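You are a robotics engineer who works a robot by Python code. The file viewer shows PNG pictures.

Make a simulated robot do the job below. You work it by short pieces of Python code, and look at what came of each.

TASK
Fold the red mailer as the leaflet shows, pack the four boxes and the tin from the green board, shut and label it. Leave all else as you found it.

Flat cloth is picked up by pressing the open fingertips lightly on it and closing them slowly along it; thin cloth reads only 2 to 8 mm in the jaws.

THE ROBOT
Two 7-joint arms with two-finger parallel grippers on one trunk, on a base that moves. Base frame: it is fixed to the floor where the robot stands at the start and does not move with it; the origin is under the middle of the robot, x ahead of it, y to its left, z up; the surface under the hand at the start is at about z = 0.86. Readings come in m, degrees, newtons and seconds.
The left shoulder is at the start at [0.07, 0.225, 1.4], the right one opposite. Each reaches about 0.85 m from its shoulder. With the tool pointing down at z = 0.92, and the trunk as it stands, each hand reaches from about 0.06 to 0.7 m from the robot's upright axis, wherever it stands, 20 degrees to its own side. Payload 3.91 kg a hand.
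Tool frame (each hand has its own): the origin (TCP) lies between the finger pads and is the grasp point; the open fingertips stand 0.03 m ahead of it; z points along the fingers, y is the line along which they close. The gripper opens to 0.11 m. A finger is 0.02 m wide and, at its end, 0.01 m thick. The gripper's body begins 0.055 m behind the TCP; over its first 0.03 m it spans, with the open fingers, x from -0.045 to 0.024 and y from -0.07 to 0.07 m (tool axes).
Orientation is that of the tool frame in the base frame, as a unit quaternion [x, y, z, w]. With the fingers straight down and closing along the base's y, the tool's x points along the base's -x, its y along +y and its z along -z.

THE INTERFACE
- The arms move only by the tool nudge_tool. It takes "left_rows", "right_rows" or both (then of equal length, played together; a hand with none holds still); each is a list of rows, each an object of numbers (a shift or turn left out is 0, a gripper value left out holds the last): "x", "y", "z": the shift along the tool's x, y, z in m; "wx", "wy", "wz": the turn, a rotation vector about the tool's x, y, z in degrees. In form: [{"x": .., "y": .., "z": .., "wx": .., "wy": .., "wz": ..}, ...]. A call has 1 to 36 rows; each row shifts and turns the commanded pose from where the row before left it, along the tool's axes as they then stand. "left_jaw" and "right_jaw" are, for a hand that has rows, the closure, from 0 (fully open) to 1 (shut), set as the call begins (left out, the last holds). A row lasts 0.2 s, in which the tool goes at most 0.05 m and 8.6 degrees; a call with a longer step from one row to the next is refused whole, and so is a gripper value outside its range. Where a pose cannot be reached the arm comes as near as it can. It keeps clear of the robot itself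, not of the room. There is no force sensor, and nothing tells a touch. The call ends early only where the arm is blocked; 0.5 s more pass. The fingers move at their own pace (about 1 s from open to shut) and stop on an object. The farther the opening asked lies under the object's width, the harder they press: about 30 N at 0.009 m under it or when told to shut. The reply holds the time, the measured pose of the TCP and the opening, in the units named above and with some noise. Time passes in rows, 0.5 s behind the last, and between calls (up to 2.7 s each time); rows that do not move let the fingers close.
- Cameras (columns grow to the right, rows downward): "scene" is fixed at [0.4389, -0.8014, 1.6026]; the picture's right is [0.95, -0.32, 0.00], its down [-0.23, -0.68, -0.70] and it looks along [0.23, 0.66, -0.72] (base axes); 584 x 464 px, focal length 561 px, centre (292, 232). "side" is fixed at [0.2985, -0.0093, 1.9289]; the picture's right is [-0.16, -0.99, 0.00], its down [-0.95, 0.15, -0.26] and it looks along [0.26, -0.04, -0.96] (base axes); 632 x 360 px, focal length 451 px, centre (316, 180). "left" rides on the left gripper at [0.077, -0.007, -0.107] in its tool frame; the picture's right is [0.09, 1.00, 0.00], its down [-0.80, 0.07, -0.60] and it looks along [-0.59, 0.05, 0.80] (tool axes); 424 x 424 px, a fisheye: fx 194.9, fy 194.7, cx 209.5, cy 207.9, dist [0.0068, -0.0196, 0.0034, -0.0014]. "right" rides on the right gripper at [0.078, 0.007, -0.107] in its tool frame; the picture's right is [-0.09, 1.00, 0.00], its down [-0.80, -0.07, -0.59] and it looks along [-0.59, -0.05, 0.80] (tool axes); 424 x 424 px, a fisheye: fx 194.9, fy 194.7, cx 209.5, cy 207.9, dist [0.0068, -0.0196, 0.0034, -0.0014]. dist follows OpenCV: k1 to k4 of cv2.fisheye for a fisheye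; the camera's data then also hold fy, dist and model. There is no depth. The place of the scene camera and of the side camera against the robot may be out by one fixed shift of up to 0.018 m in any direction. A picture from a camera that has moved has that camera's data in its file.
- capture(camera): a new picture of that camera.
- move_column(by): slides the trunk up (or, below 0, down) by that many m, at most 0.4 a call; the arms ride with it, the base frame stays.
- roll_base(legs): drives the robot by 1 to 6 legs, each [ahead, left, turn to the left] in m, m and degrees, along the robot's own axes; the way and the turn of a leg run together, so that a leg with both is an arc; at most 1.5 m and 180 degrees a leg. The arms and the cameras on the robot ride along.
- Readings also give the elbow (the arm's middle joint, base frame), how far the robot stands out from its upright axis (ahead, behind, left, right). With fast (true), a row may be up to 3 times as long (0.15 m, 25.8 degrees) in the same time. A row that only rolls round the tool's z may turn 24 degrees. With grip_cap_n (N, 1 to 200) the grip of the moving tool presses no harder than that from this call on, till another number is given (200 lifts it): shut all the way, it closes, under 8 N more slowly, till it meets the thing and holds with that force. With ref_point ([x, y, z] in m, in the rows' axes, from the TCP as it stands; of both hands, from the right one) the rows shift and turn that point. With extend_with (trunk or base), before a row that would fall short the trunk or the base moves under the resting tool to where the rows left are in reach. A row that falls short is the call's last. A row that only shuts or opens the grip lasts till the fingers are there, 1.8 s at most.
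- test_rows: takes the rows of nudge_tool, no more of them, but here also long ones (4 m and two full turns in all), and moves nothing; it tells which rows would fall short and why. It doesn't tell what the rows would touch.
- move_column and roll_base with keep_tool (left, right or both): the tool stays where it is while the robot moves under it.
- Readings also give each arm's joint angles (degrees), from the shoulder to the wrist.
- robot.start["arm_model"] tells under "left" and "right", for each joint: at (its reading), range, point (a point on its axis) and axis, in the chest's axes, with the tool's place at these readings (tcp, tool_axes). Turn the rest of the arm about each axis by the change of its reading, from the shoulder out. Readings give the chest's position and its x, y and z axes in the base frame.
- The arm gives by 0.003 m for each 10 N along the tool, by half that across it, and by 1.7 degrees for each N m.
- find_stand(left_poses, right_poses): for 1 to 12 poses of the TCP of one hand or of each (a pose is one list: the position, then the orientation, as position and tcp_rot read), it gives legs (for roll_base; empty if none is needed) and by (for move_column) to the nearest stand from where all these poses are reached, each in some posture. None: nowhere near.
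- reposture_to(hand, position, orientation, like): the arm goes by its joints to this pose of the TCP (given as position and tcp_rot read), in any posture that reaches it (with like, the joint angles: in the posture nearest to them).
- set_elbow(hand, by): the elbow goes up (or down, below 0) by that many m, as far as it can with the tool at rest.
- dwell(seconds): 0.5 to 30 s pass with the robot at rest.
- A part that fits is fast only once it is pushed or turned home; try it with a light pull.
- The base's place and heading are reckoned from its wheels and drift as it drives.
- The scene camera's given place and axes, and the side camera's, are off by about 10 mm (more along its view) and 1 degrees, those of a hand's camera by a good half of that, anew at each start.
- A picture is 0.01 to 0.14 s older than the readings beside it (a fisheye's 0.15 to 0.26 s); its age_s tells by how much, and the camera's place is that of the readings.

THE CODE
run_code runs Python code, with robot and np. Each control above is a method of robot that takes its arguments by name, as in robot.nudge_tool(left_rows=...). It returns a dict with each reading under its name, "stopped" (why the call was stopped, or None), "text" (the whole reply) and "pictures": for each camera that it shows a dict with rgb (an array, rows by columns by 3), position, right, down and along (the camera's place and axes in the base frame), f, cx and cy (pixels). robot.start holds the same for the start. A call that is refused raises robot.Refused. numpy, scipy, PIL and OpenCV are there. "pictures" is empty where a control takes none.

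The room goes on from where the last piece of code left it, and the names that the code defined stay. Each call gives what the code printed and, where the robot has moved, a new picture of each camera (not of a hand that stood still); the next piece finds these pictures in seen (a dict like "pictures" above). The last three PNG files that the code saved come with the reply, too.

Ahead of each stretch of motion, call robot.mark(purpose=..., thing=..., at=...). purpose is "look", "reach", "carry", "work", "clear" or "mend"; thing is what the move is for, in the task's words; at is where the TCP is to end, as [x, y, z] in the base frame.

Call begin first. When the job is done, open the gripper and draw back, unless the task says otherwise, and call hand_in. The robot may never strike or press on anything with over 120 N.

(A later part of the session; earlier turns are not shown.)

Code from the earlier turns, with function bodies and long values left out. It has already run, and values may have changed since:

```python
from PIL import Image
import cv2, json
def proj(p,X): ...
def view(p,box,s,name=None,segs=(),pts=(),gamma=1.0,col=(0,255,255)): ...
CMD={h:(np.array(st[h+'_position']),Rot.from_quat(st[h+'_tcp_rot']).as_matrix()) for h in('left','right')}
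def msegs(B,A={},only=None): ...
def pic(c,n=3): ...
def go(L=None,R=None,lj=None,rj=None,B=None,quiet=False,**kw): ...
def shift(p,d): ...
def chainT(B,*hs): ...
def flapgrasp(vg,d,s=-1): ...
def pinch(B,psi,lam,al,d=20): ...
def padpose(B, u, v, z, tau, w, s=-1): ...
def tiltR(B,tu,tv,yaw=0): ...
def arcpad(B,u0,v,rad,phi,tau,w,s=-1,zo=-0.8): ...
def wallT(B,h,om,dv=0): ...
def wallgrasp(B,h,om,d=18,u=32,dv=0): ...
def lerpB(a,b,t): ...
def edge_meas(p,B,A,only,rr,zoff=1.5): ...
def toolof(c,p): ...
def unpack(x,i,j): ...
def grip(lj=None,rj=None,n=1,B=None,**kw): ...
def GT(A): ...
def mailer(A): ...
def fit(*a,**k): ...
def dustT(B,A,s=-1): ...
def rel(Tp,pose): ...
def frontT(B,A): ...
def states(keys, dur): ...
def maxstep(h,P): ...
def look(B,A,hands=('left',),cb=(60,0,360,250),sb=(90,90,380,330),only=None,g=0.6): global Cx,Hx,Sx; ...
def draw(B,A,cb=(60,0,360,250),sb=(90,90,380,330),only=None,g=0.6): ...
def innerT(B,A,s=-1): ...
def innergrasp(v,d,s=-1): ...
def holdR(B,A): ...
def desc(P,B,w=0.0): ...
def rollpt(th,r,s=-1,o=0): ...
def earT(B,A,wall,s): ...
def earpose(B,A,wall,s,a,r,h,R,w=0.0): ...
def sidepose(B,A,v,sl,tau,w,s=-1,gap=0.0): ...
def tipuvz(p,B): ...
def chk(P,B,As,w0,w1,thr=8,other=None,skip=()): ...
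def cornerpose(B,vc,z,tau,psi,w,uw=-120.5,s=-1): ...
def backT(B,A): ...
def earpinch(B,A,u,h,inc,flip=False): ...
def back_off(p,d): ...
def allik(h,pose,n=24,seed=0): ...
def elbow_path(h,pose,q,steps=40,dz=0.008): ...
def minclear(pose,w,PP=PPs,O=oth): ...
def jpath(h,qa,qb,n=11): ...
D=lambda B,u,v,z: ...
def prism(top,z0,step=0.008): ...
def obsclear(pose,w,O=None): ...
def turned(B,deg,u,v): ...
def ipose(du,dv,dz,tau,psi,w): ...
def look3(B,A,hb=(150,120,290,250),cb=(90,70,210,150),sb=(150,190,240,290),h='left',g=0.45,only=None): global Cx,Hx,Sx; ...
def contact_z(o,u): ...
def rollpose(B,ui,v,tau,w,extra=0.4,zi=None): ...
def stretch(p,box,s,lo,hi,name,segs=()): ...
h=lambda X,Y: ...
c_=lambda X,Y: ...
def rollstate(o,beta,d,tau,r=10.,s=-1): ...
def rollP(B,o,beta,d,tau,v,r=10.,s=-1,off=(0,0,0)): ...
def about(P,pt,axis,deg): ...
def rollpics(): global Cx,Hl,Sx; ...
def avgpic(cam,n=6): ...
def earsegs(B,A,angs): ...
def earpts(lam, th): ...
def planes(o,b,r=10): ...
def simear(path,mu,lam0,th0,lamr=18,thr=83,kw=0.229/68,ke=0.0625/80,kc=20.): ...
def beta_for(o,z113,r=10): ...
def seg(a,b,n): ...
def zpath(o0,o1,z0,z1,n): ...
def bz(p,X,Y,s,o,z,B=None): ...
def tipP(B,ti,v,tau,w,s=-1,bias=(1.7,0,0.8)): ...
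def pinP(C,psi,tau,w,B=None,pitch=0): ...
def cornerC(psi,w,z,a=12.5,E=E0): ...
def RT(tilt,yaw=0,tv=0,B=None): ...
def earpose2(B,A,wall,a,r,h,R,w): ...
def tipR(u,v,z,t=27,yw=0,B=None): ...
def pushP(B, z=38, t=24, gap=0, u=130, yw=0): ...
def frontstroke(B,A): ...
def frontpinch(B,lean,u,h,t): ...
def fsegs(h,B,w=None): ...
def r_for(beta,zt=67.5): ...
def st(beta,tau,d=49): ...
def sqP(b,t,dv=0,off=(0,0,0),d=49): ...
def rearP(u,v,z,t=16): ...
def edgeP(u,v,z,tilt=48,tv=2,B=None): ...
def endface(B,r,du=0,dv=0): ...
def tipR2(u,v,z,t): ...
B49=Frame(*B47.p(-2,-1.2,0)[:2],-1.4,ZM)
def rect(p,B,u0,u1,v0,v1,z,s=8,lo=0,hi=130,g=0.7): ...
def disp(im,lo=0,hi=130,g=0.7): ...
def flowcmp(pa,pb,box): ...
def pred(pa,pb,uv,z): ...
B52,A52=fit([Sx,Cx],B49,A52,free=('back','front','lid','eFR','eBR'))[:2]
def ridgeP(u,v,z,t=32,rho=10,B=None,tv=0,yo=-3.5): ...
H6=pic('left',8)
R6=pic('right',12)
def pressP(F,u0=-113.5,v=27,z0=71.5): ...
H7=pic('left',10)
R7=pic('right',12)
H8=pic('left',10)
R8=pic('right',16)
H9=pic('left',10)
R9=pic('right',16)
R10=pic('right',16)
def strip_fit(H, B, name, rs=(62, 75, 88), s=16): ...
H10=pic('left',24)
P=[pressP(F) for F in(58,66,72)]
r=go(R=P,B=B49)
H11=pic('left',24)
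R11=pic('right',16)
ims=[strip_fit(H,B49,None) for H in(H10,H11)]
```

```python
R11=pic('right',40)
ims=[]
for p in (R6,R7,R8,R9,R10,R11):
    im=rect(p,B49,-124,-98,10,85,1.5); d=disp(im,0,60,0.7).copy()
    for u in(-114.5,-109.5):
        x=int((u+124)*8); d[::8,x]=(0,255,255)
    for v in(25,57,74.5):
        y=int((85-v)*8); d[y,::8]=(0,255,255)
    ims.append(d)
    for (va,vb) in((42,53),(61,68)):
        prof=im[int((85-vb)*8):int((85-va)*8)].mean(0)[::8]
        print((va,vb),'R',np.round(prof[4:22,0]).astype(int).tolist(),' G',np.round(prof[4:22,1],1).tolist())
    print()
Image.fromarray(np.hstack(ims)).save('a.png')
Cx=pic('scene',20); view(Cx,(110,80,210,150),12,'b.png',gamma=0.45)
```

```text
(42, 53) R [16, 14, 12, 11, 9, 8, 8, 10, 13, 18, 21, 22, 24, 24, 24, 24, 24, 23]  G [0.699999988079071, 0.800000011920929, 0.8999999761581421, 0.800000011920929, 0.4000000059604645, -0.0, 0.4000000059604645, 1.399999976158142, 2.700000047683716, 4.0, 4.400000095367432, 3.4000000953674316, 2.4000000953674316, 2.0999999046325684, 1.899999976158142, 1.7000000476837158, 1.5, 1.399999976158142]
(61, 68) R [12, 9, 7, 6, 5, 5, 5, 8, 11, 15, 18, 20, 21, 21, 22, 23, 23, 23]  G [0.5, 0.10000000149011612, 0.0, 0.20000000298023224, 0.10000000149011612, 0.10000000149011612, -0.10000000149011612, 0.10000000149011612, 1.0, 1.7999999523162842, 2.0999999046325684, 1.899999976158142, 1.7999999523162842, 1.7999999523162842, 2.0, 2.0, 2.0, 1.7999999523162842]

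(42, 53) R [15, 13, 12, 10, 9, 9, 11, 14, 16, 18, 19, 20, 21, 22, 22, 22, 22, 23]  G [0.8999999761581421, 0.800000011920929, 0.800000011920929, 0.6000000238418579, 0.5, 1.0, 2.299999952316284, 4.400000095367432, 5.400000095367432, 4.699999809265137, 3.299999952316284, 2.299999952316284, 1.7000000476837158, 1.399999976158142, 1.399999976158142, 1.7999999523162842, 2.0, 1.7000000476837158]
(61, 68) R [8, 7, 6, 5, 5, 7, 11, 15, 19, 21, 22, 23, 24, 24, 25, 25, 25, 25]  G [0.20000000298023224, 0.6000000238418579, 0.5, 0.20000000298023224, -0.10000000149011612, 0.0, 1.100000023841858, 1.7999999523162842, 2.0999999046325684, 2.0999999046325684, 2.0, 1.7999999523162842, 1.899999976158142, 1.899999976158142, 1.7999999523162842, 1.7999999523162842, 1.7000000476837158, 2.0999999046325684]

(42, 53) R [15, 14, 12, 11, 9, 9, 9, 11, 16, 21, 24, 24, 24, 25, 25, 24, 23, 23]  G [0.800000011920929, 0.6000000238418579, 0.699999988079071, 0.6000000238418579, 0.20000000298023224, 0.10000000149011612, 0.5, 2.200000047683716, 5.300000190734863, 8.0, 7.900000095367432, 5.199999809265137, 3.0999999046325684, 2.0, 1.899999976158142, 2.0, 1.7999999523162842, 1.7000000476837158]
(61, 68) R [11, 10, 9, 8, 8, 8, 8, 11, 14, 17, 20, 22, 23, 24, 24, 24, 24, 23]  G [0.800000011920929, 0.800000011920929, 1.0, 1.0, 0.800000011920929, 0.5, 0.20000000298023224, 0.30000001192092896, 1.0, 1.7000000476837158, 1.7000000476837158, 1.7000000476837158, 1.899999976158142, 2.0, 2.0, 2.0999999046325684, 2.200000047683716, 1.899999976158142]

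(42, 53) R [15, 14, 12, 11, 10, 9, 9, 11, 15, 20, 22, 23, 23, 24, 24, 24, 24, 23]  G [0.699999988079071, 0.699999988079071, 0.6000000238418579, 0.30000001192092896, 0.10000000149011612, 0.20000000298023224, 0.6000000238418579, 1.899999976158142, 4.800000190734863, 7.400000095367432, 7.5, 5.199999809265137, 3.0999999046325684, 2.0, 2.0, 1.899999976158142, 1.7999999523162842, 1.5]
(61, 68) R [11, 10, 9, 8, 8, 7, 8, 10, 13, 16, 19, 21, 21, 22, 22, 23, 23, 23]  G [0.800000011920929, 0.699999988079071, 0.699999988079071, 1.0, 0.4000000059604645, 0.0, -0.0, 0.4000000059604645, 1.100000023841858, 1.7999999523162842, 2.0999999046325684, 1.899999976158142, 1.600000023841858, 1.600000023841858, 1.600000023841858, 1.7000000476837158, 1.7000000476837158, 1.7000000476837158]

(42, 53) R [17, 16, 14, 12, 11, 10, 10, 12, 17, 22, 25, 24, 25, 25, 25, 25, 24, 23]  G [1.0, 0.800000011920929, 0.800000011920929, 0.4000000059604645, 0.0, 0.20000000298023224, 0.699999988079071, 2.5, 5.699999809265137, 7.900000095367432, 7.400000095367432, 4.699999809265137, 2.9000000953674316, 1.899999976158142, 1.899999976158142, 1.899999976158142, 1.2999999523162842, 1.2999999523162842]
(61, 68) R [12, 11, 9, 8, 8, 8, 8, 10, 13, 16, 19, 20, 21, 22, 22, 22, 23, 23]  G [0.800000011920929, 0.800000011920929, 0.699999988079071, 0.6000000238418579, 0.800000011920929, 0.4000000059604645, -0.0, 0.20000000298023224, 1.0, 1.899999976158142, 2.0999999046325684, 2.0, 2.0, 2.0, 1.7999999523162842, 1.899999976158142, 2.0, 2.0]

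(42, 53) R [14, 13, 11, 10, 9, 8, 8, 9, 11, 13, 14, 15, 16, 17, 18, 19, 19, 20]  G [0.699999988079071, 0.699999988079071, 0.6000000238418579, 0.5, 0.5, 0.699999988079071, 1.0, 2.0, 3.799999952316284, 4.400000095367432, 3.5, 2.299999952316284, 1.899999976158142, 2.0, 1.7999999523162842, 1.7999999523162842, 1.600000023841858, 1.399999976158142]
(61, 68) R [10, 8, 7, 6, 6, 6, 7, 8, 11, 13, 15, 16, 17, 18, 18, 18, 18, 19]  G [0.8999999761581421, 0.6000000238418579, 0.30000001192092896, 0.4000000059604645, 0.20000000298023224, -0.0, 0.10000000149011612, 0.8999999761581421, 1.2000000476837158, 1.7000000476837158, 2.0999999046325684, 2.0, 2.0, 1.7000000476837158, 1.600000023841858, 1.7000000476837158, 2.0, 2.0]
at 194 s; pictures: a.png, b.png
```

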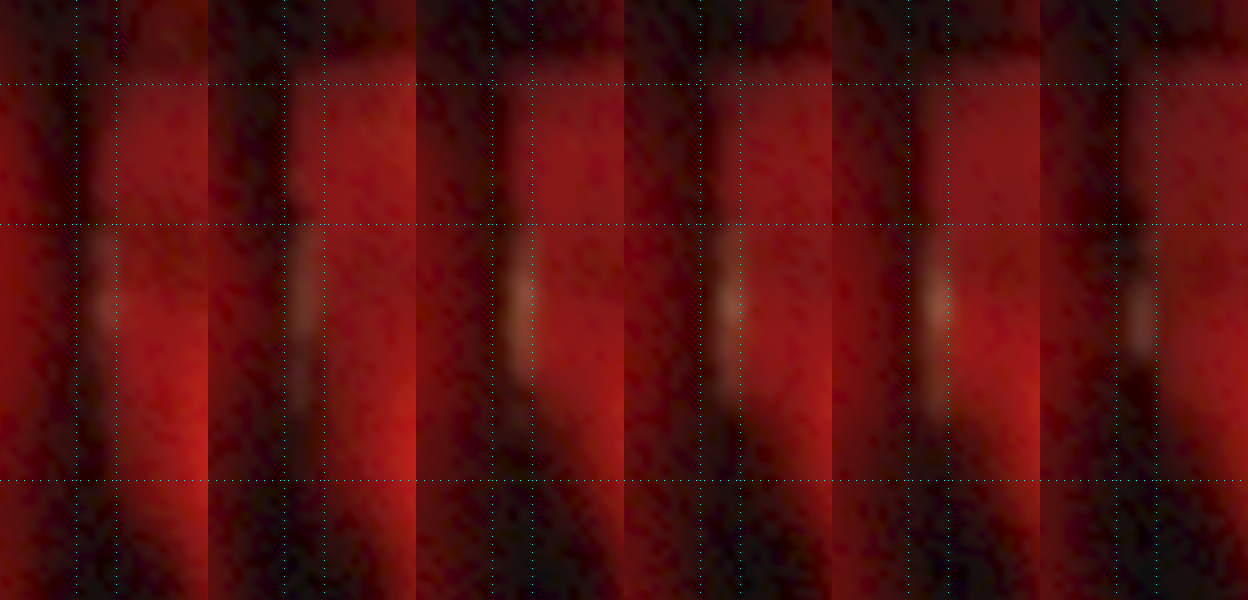

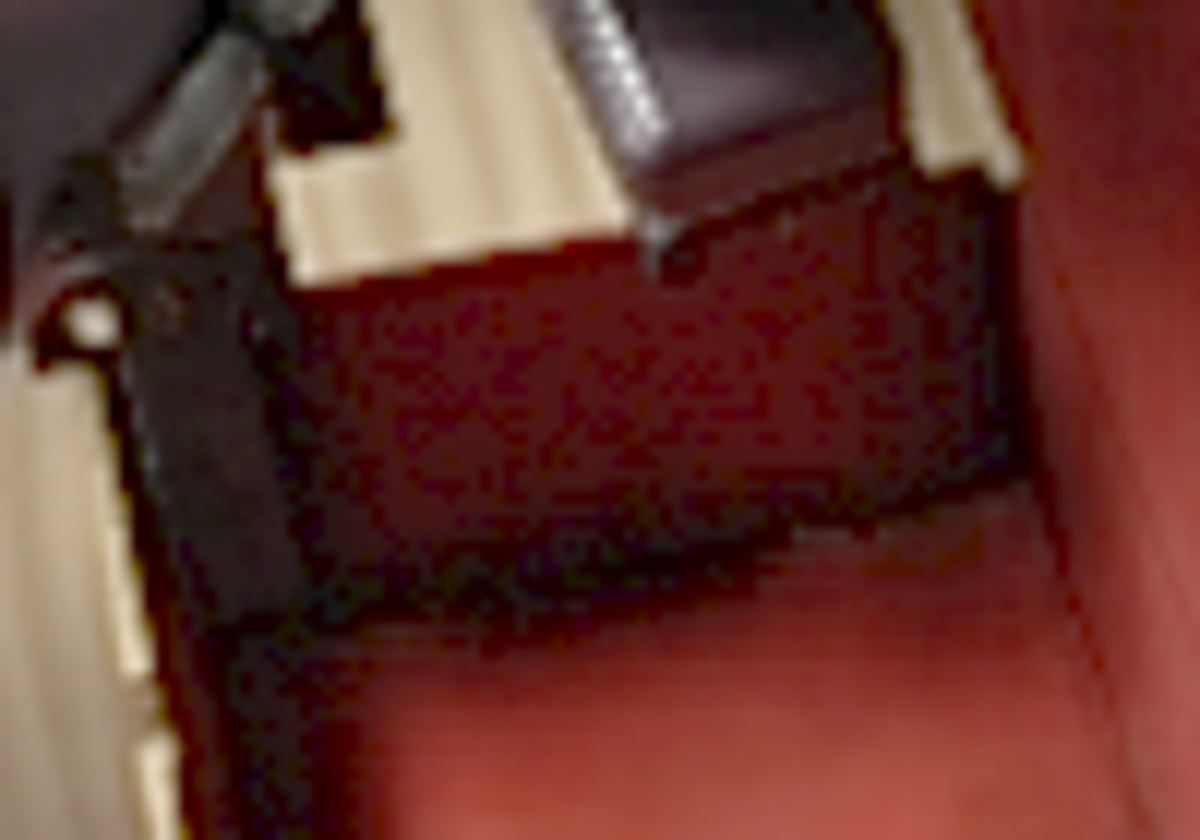

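```python
robot.mark(purpose='work',thing='left inner wall of the red mailer (check that its tabs hold)',at=CMD['left'][0].round(4).tolist())
r=go(L=[shift(CMD['left'],[0,0,2.5])],lj=1-0.019/0.11,B=B49)
print(r['text'][:60])
H12=pic('left',24); R12=pic('right',30); C12=pic('scene',20)
ims=[strip_fit(H,B49,None) for H in(H11,H12)]
Image.fromarray(np.vstack([i[0] for i in ims])).save('a.png')
Image.fromarray(np.hstack([stretch(R,(150,130,220,200),9,0,80,None) for R in(R11,R12)])).save('b.png')
Image.fromarray(np.vstack([view(C,(110,90,210,145),10,gamma=0.45) for C in(Cx,C12)])).save('c.png')
print(flowcmp(R11,R12,(225,175,280,220)),flowcmp(R11,R12,(155,160,180,200)))
```

```text
left pos [0.4254 0.2651 0.907 ] ('box', [-114.5, -64.3, 46.0]) err [ 0.9 -0.3  1.2] rot [ 0.  -0.3 -0.1] w 0.0194 q [78.6, 30.6, -105.6, 103.6, -75.1, -15.9, 161.4]
right pos [0.5172 0.2561 0.9607] ('box', [-107.7, 27.7, 99.7]) err [-3.3  1.3 20. ] rot [-0.1  1.7  0.2] w 0.0 q [60.3, 14.9, -73.9, 77.9, -61.9, -9.9, 130.2]
t 194.6 chest [0.0316, 0.1509, 1.3214] base [0.0293, 0.1536, -0.1]
clock: 194.6
left_position: [0.4248, 0.2666, 0.9064]
left_tc
(array([-0.52, -0.03], dtype=float32), 0.984) (array([-6.23,  1.24], dtype=float32), 0.907)
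at 195 s; pictures: scene, right, left, side, a.png, b.png, c.png
```

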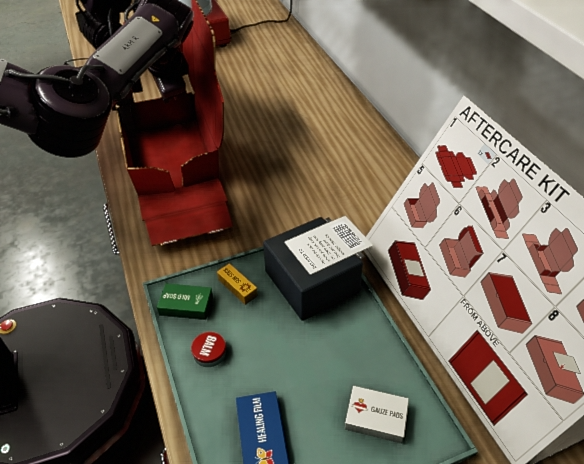

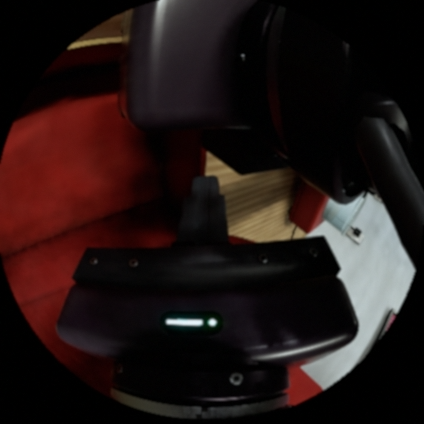

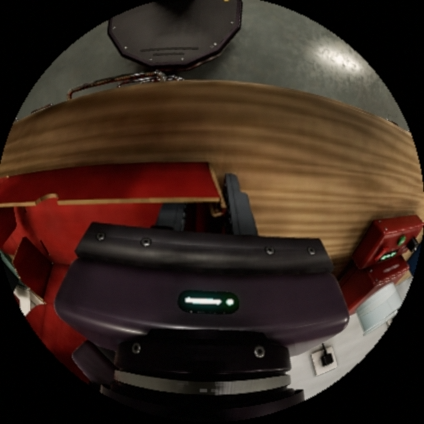

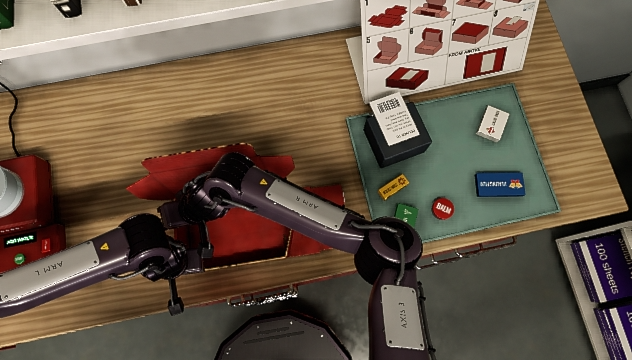

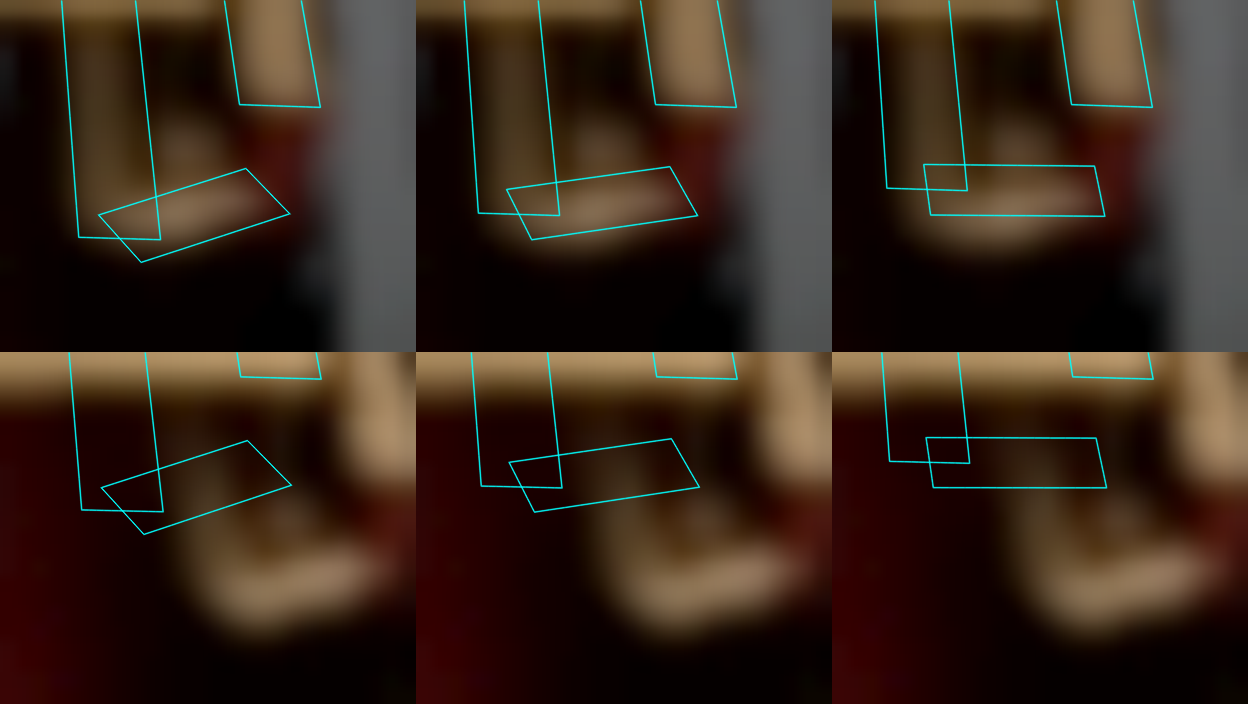

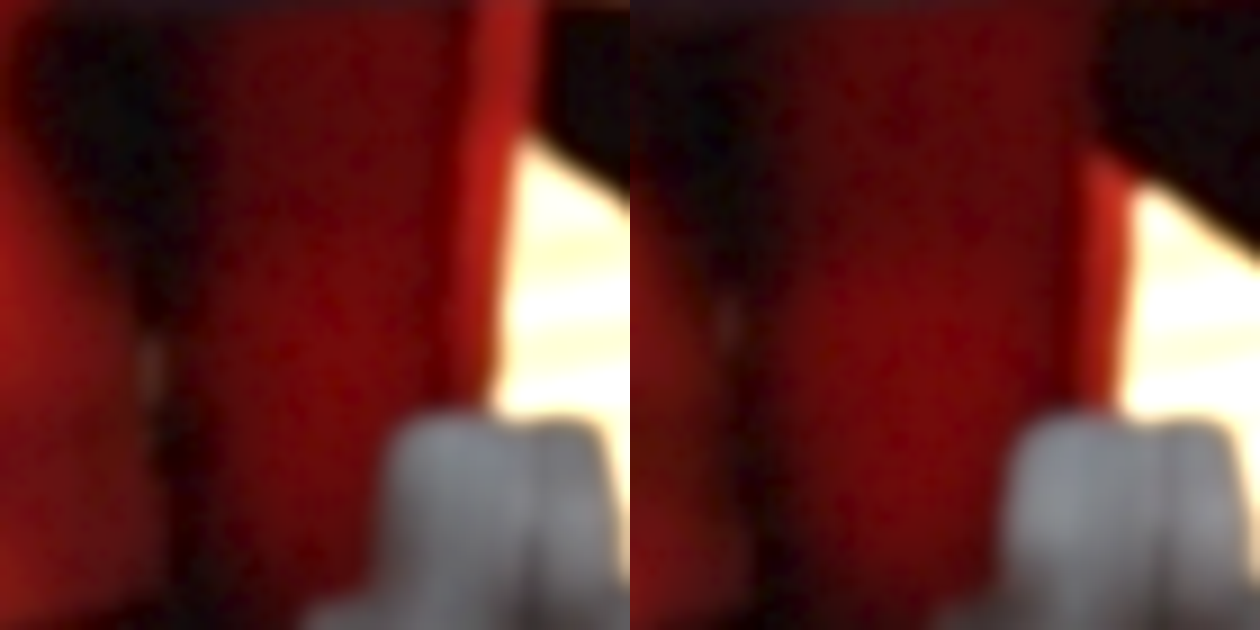

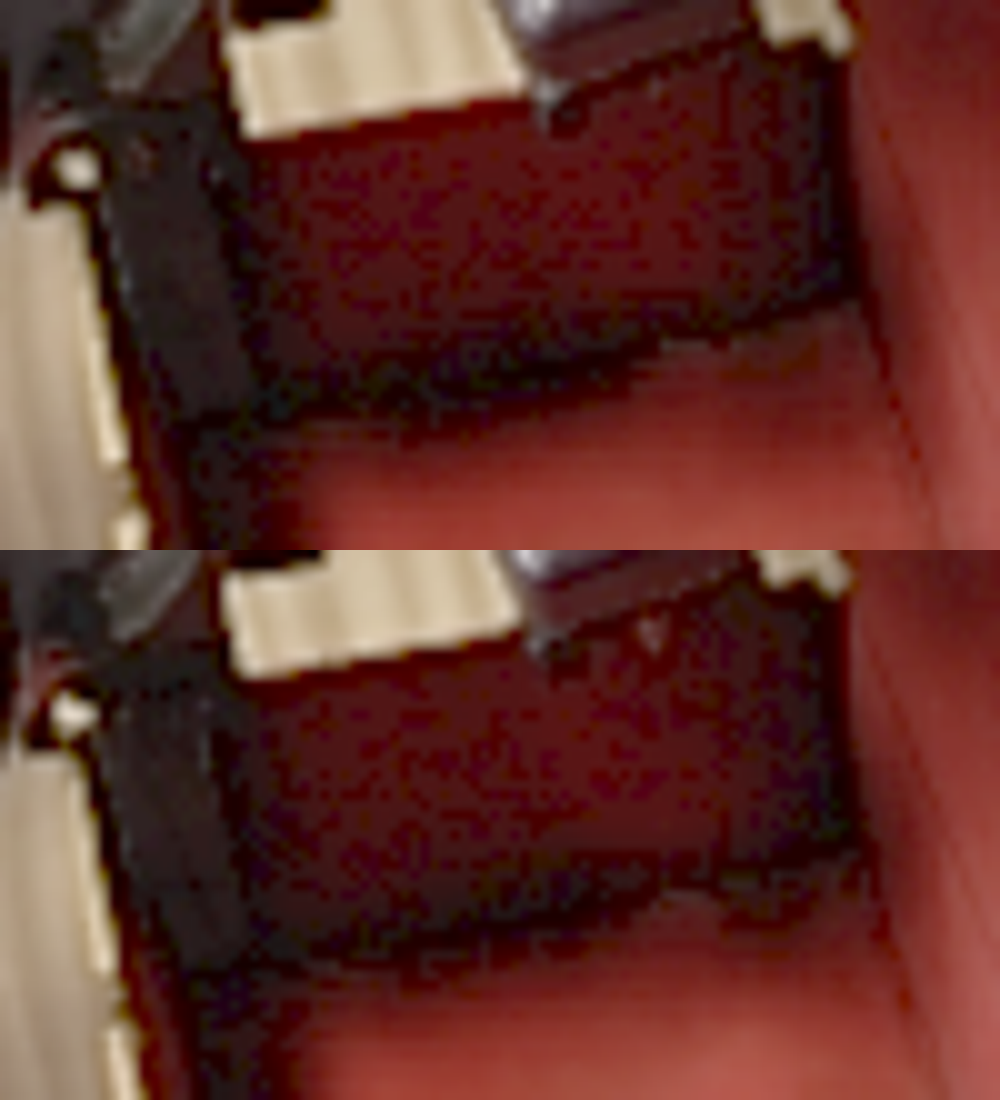

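```python
Image.fromarray(np.hstack([view(H,(170,150,250,235),8,gamma=0.4) for H in(H11,H12)])).save('a.png')
Sx=pic('side',4)
B53,A53=fit([Sx,C12],B49,{**A52,'oL':90,'rL':76,'iL':104,'roll':3,'back':85},free=('roll','back','front'))[:2]
view(C12,(90,0,270,270),4.5,'b.png',msegs(B53,A53),gamma=0.6)
view(R12,(100,100,260,260),7,'c.png',gamma=0.45)
```

```text
fit [490.46 159.67  -1.37] {'roll': np.float64(-2.5), 'back': np.float64(83.9), 'front': np.float64(84.0)} n [209, 213] med 0.81
at 195 s; pictures: a.png, b.png, c.png
```

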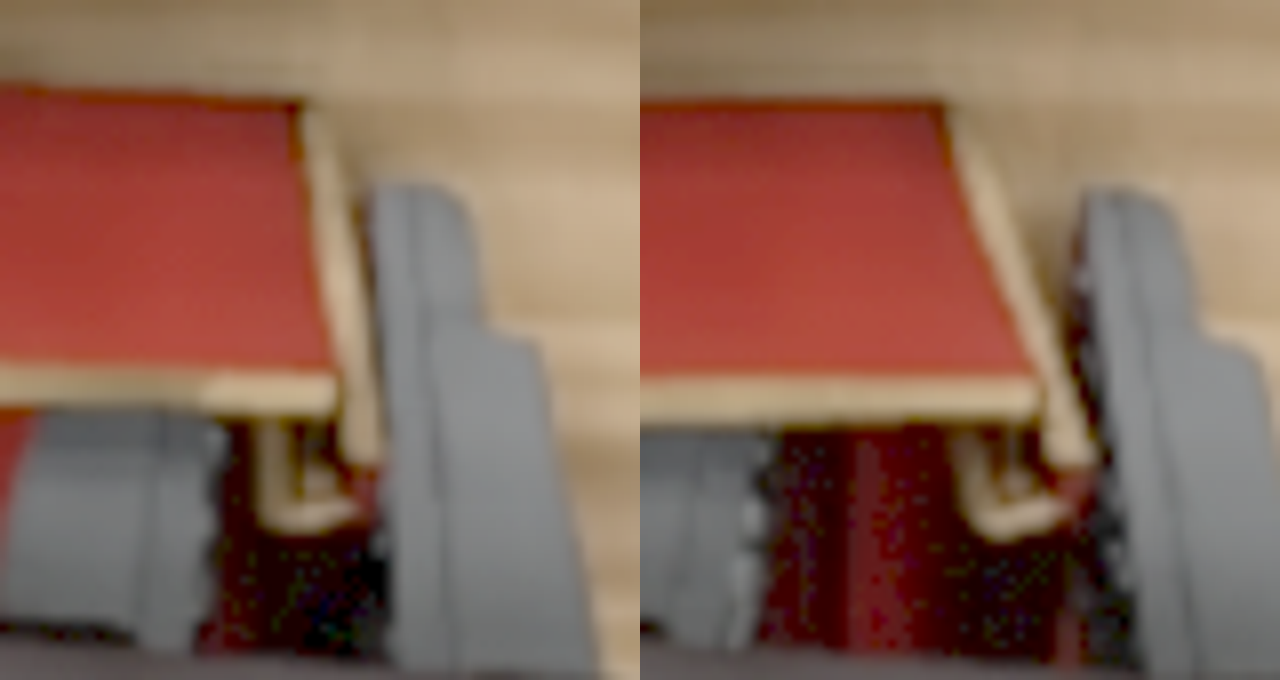

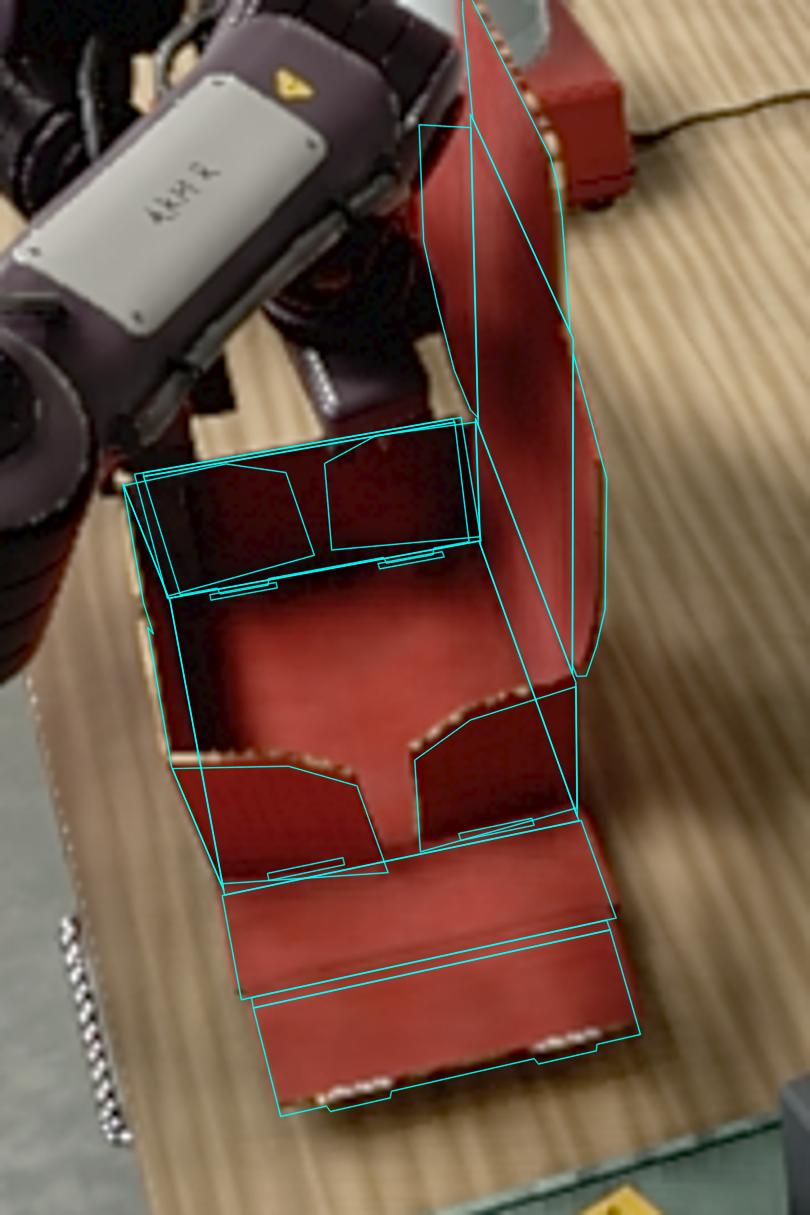

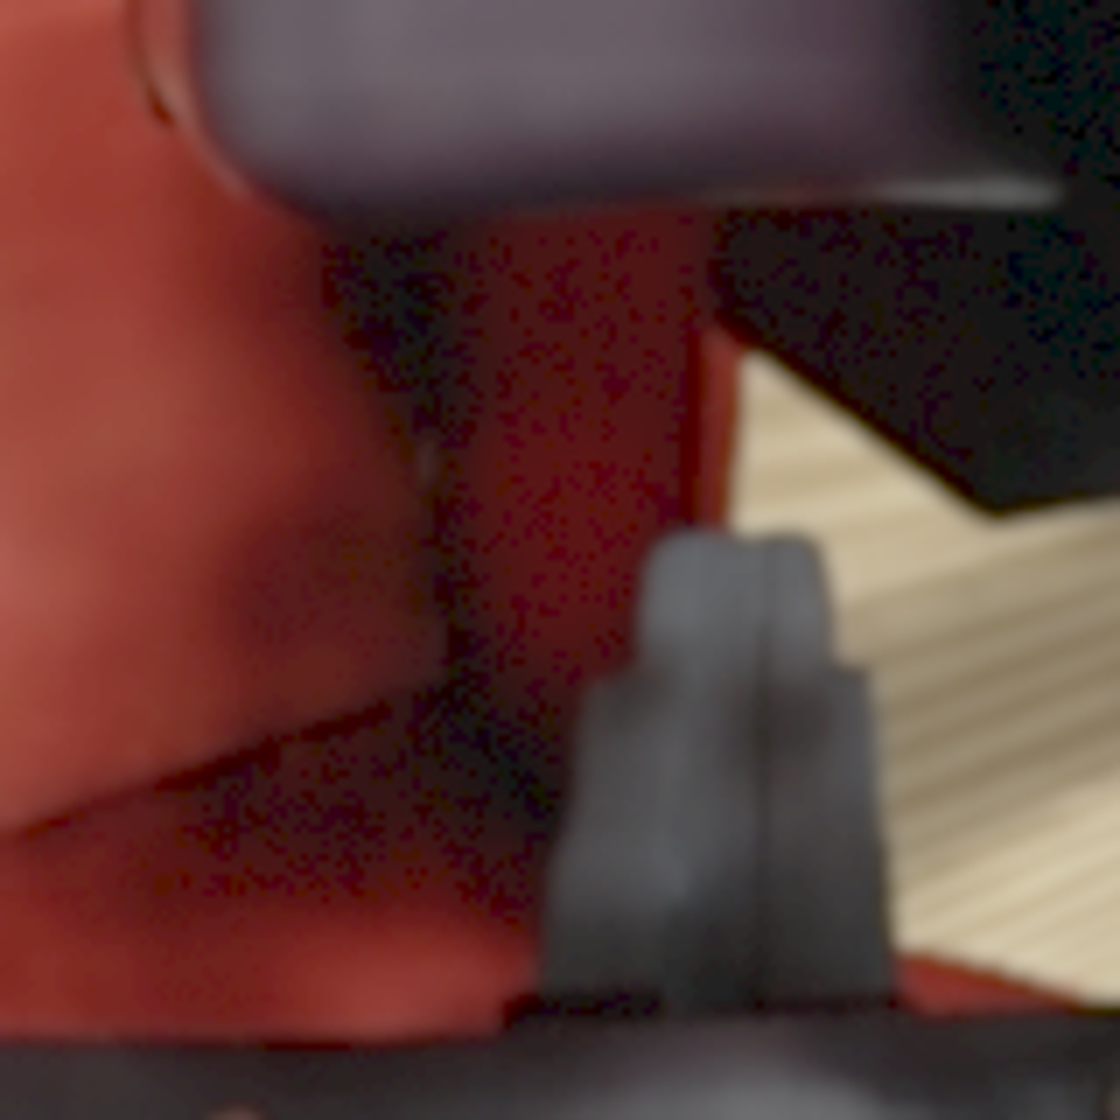

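```python
P=[pressP(F,u0=-113.0) for F in(60,45,30,15,0)]+[ridgeP(-112,27,78)]
robot.mark(purpose='clear',thing='left wall of the red mailer',at=P[-1][0].round(4).tolist())
r=go(R=P,B=B49)
H13=pic('left',20); R13=pic('right',20); C13=pic('scene',12)
Image.fromarray(np.hstack([view(H,(170,150,250,235),8,gamma=0.4) for H in(H12,H13)])).save('a.png')
Image.fromarray(np.hstack([stretch(R,(145,130,220,200),8.5,0,80,None) for R in(R12,R13)])).save('b.png')
Image.fromarray(np.vstack([view(C,(110,90,210,145),10,gamma=0.45) for C in(C12,C13)])).save('c.png')
```

```text
left pos [0.4257 0.2648 0.9067] ('box', [-114.2, -64.0, 45.7]) err [ 1.3 -0.   0.9] rot [-0.1 -0.4 -0.1] w 0.0185 q [78.7, 30.8, -105.6, 104.5, -75.4, -16.2, 162.0]
right pos [0.5165 0.2478 0.9668] ('box', [-99.4, 27.2, 105.8]) err [-0.3  0.9  0.5] rot [0.  0.1 0. ] w 0.0 q [61.0, 15.9, -73.3, 80.4, -64.3, -11.3, 132.2]
t 196.1 chest [0.0368, 0.1522, 1.3211] base [0.0292, 0.1535, -0.1]
at 196 s; pictures: scene, right, side, a.png, b.png, c.png
```

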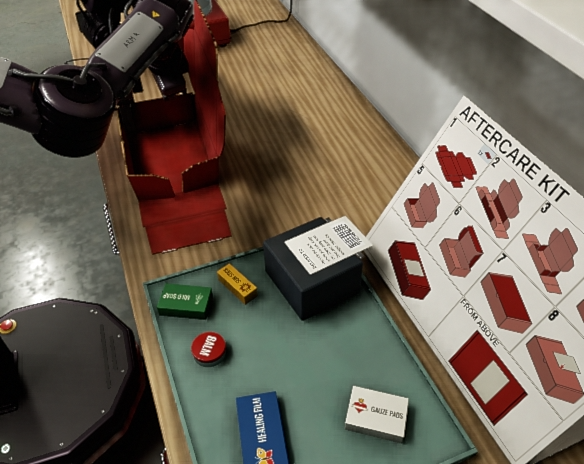

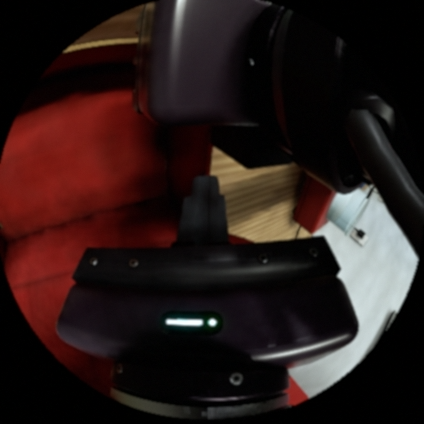

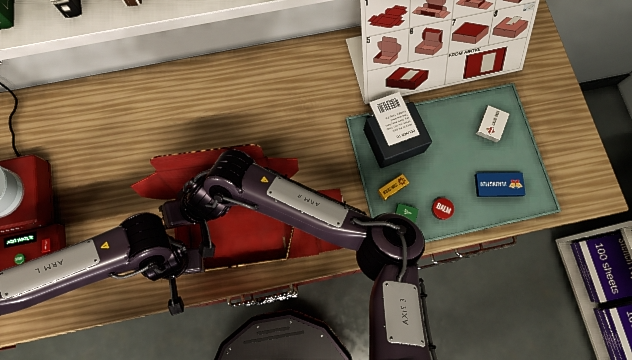

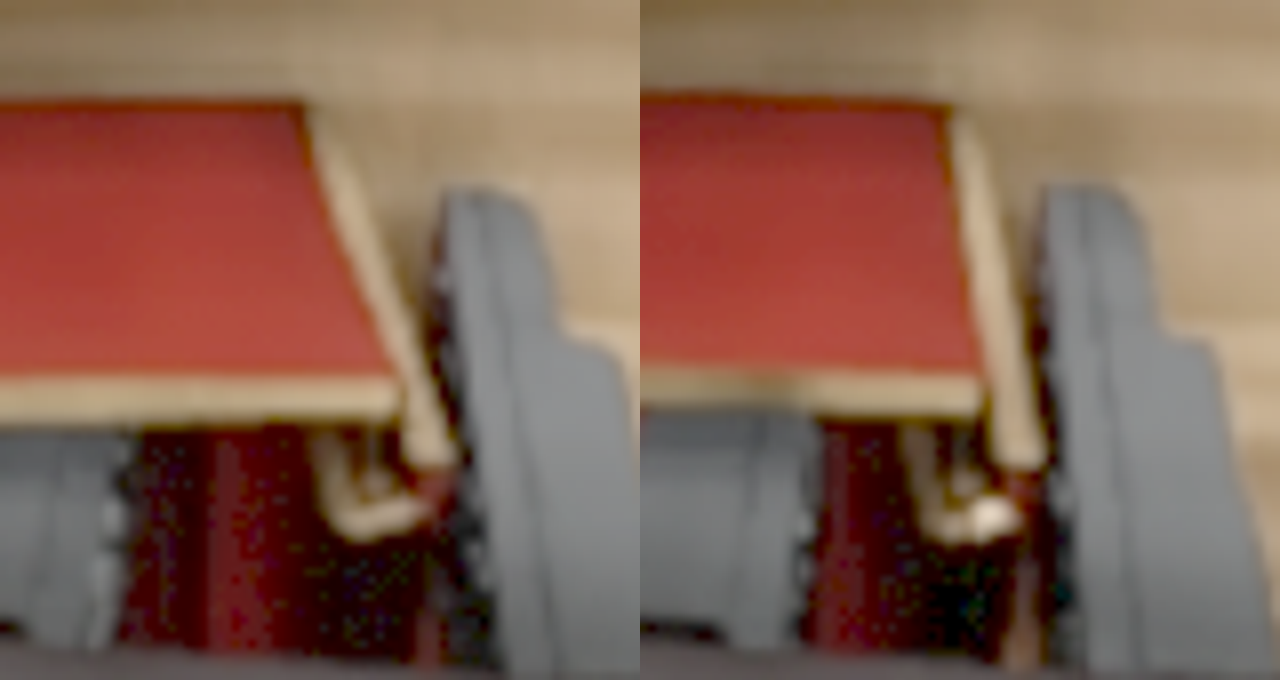

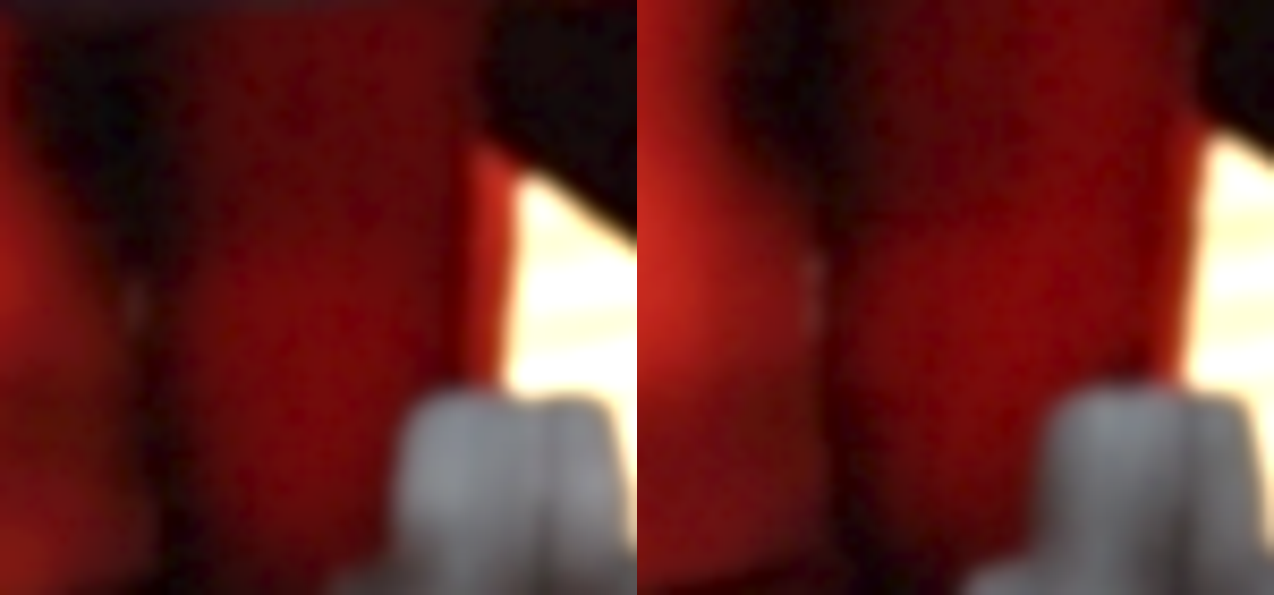

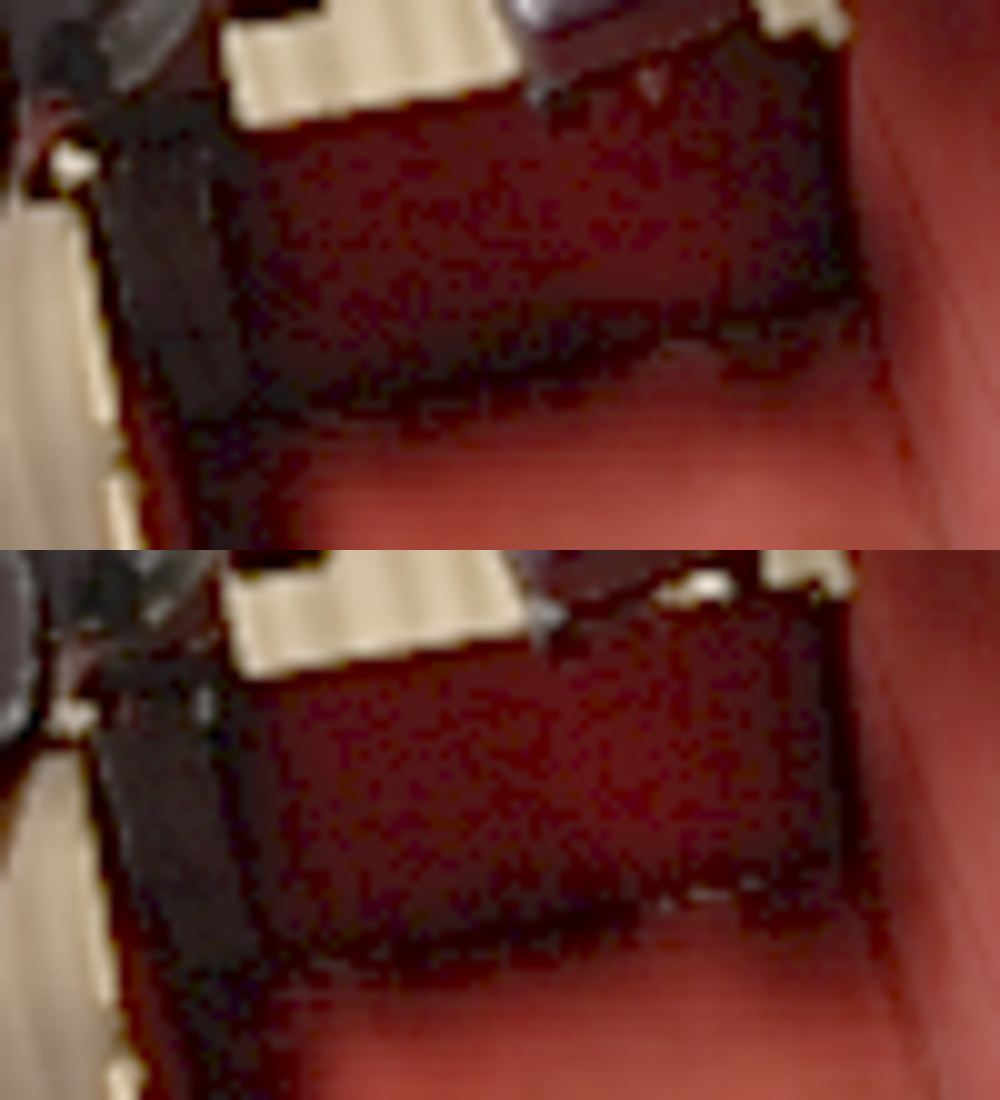

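```python
robot.mark(purpose='work',thing='left inner wall of the red mailer (check that its tabs hold)',at=CMD['left'][0].round(4).tolist())
r=grip(lj=1-0.030/0.11,n=1,B=B49)
H14=pic('left',20); R14=pic('right',20); C14=pic('scene',12)
Image.fromarray(np.hstack([view(H,(165,150,255,235),7.2,gamma=0.4) for H in(H13,H14)])).save('a.png')
Image.fromarray(np.hstack([stretch(R,(145,130,220,200),8.5,0,80,None) for R in(R13,R14)])).save('b.png')
Image.fromarray(np.vstack([view(C,(110,90,210,145),10,gamma=0.45) for C in(C13,C14)])).save('c.png')
```

```text
left pos [0.4248 0.2655 0.9071] ('box', [-114.9, -64.9, 46.1]) err [ 0.5 -0.9  1.3] rot [-0.2 -0.5  0.1] w 0.03 q [78.6, 30.8, -105.6, 104.5, -75.3, -16.1, 162.0]
right pos [0.5163 0.2478 0.9671] ('box', [-99.4, 27.0, 106.1]) err [-0.4  0.7  0.8] rot [0. 0. 0.] w 0.0 q [61.0, 15.8, -73.3, 80.5, -64.3, -11.3, 132.3]
t 196.9 chest [0.0367, 0.1522, 1.3213] base [0.0292, 0.1534, -0.1]
at 197 s; pictures: scene, left, side, a.png, b.png, c.png
```

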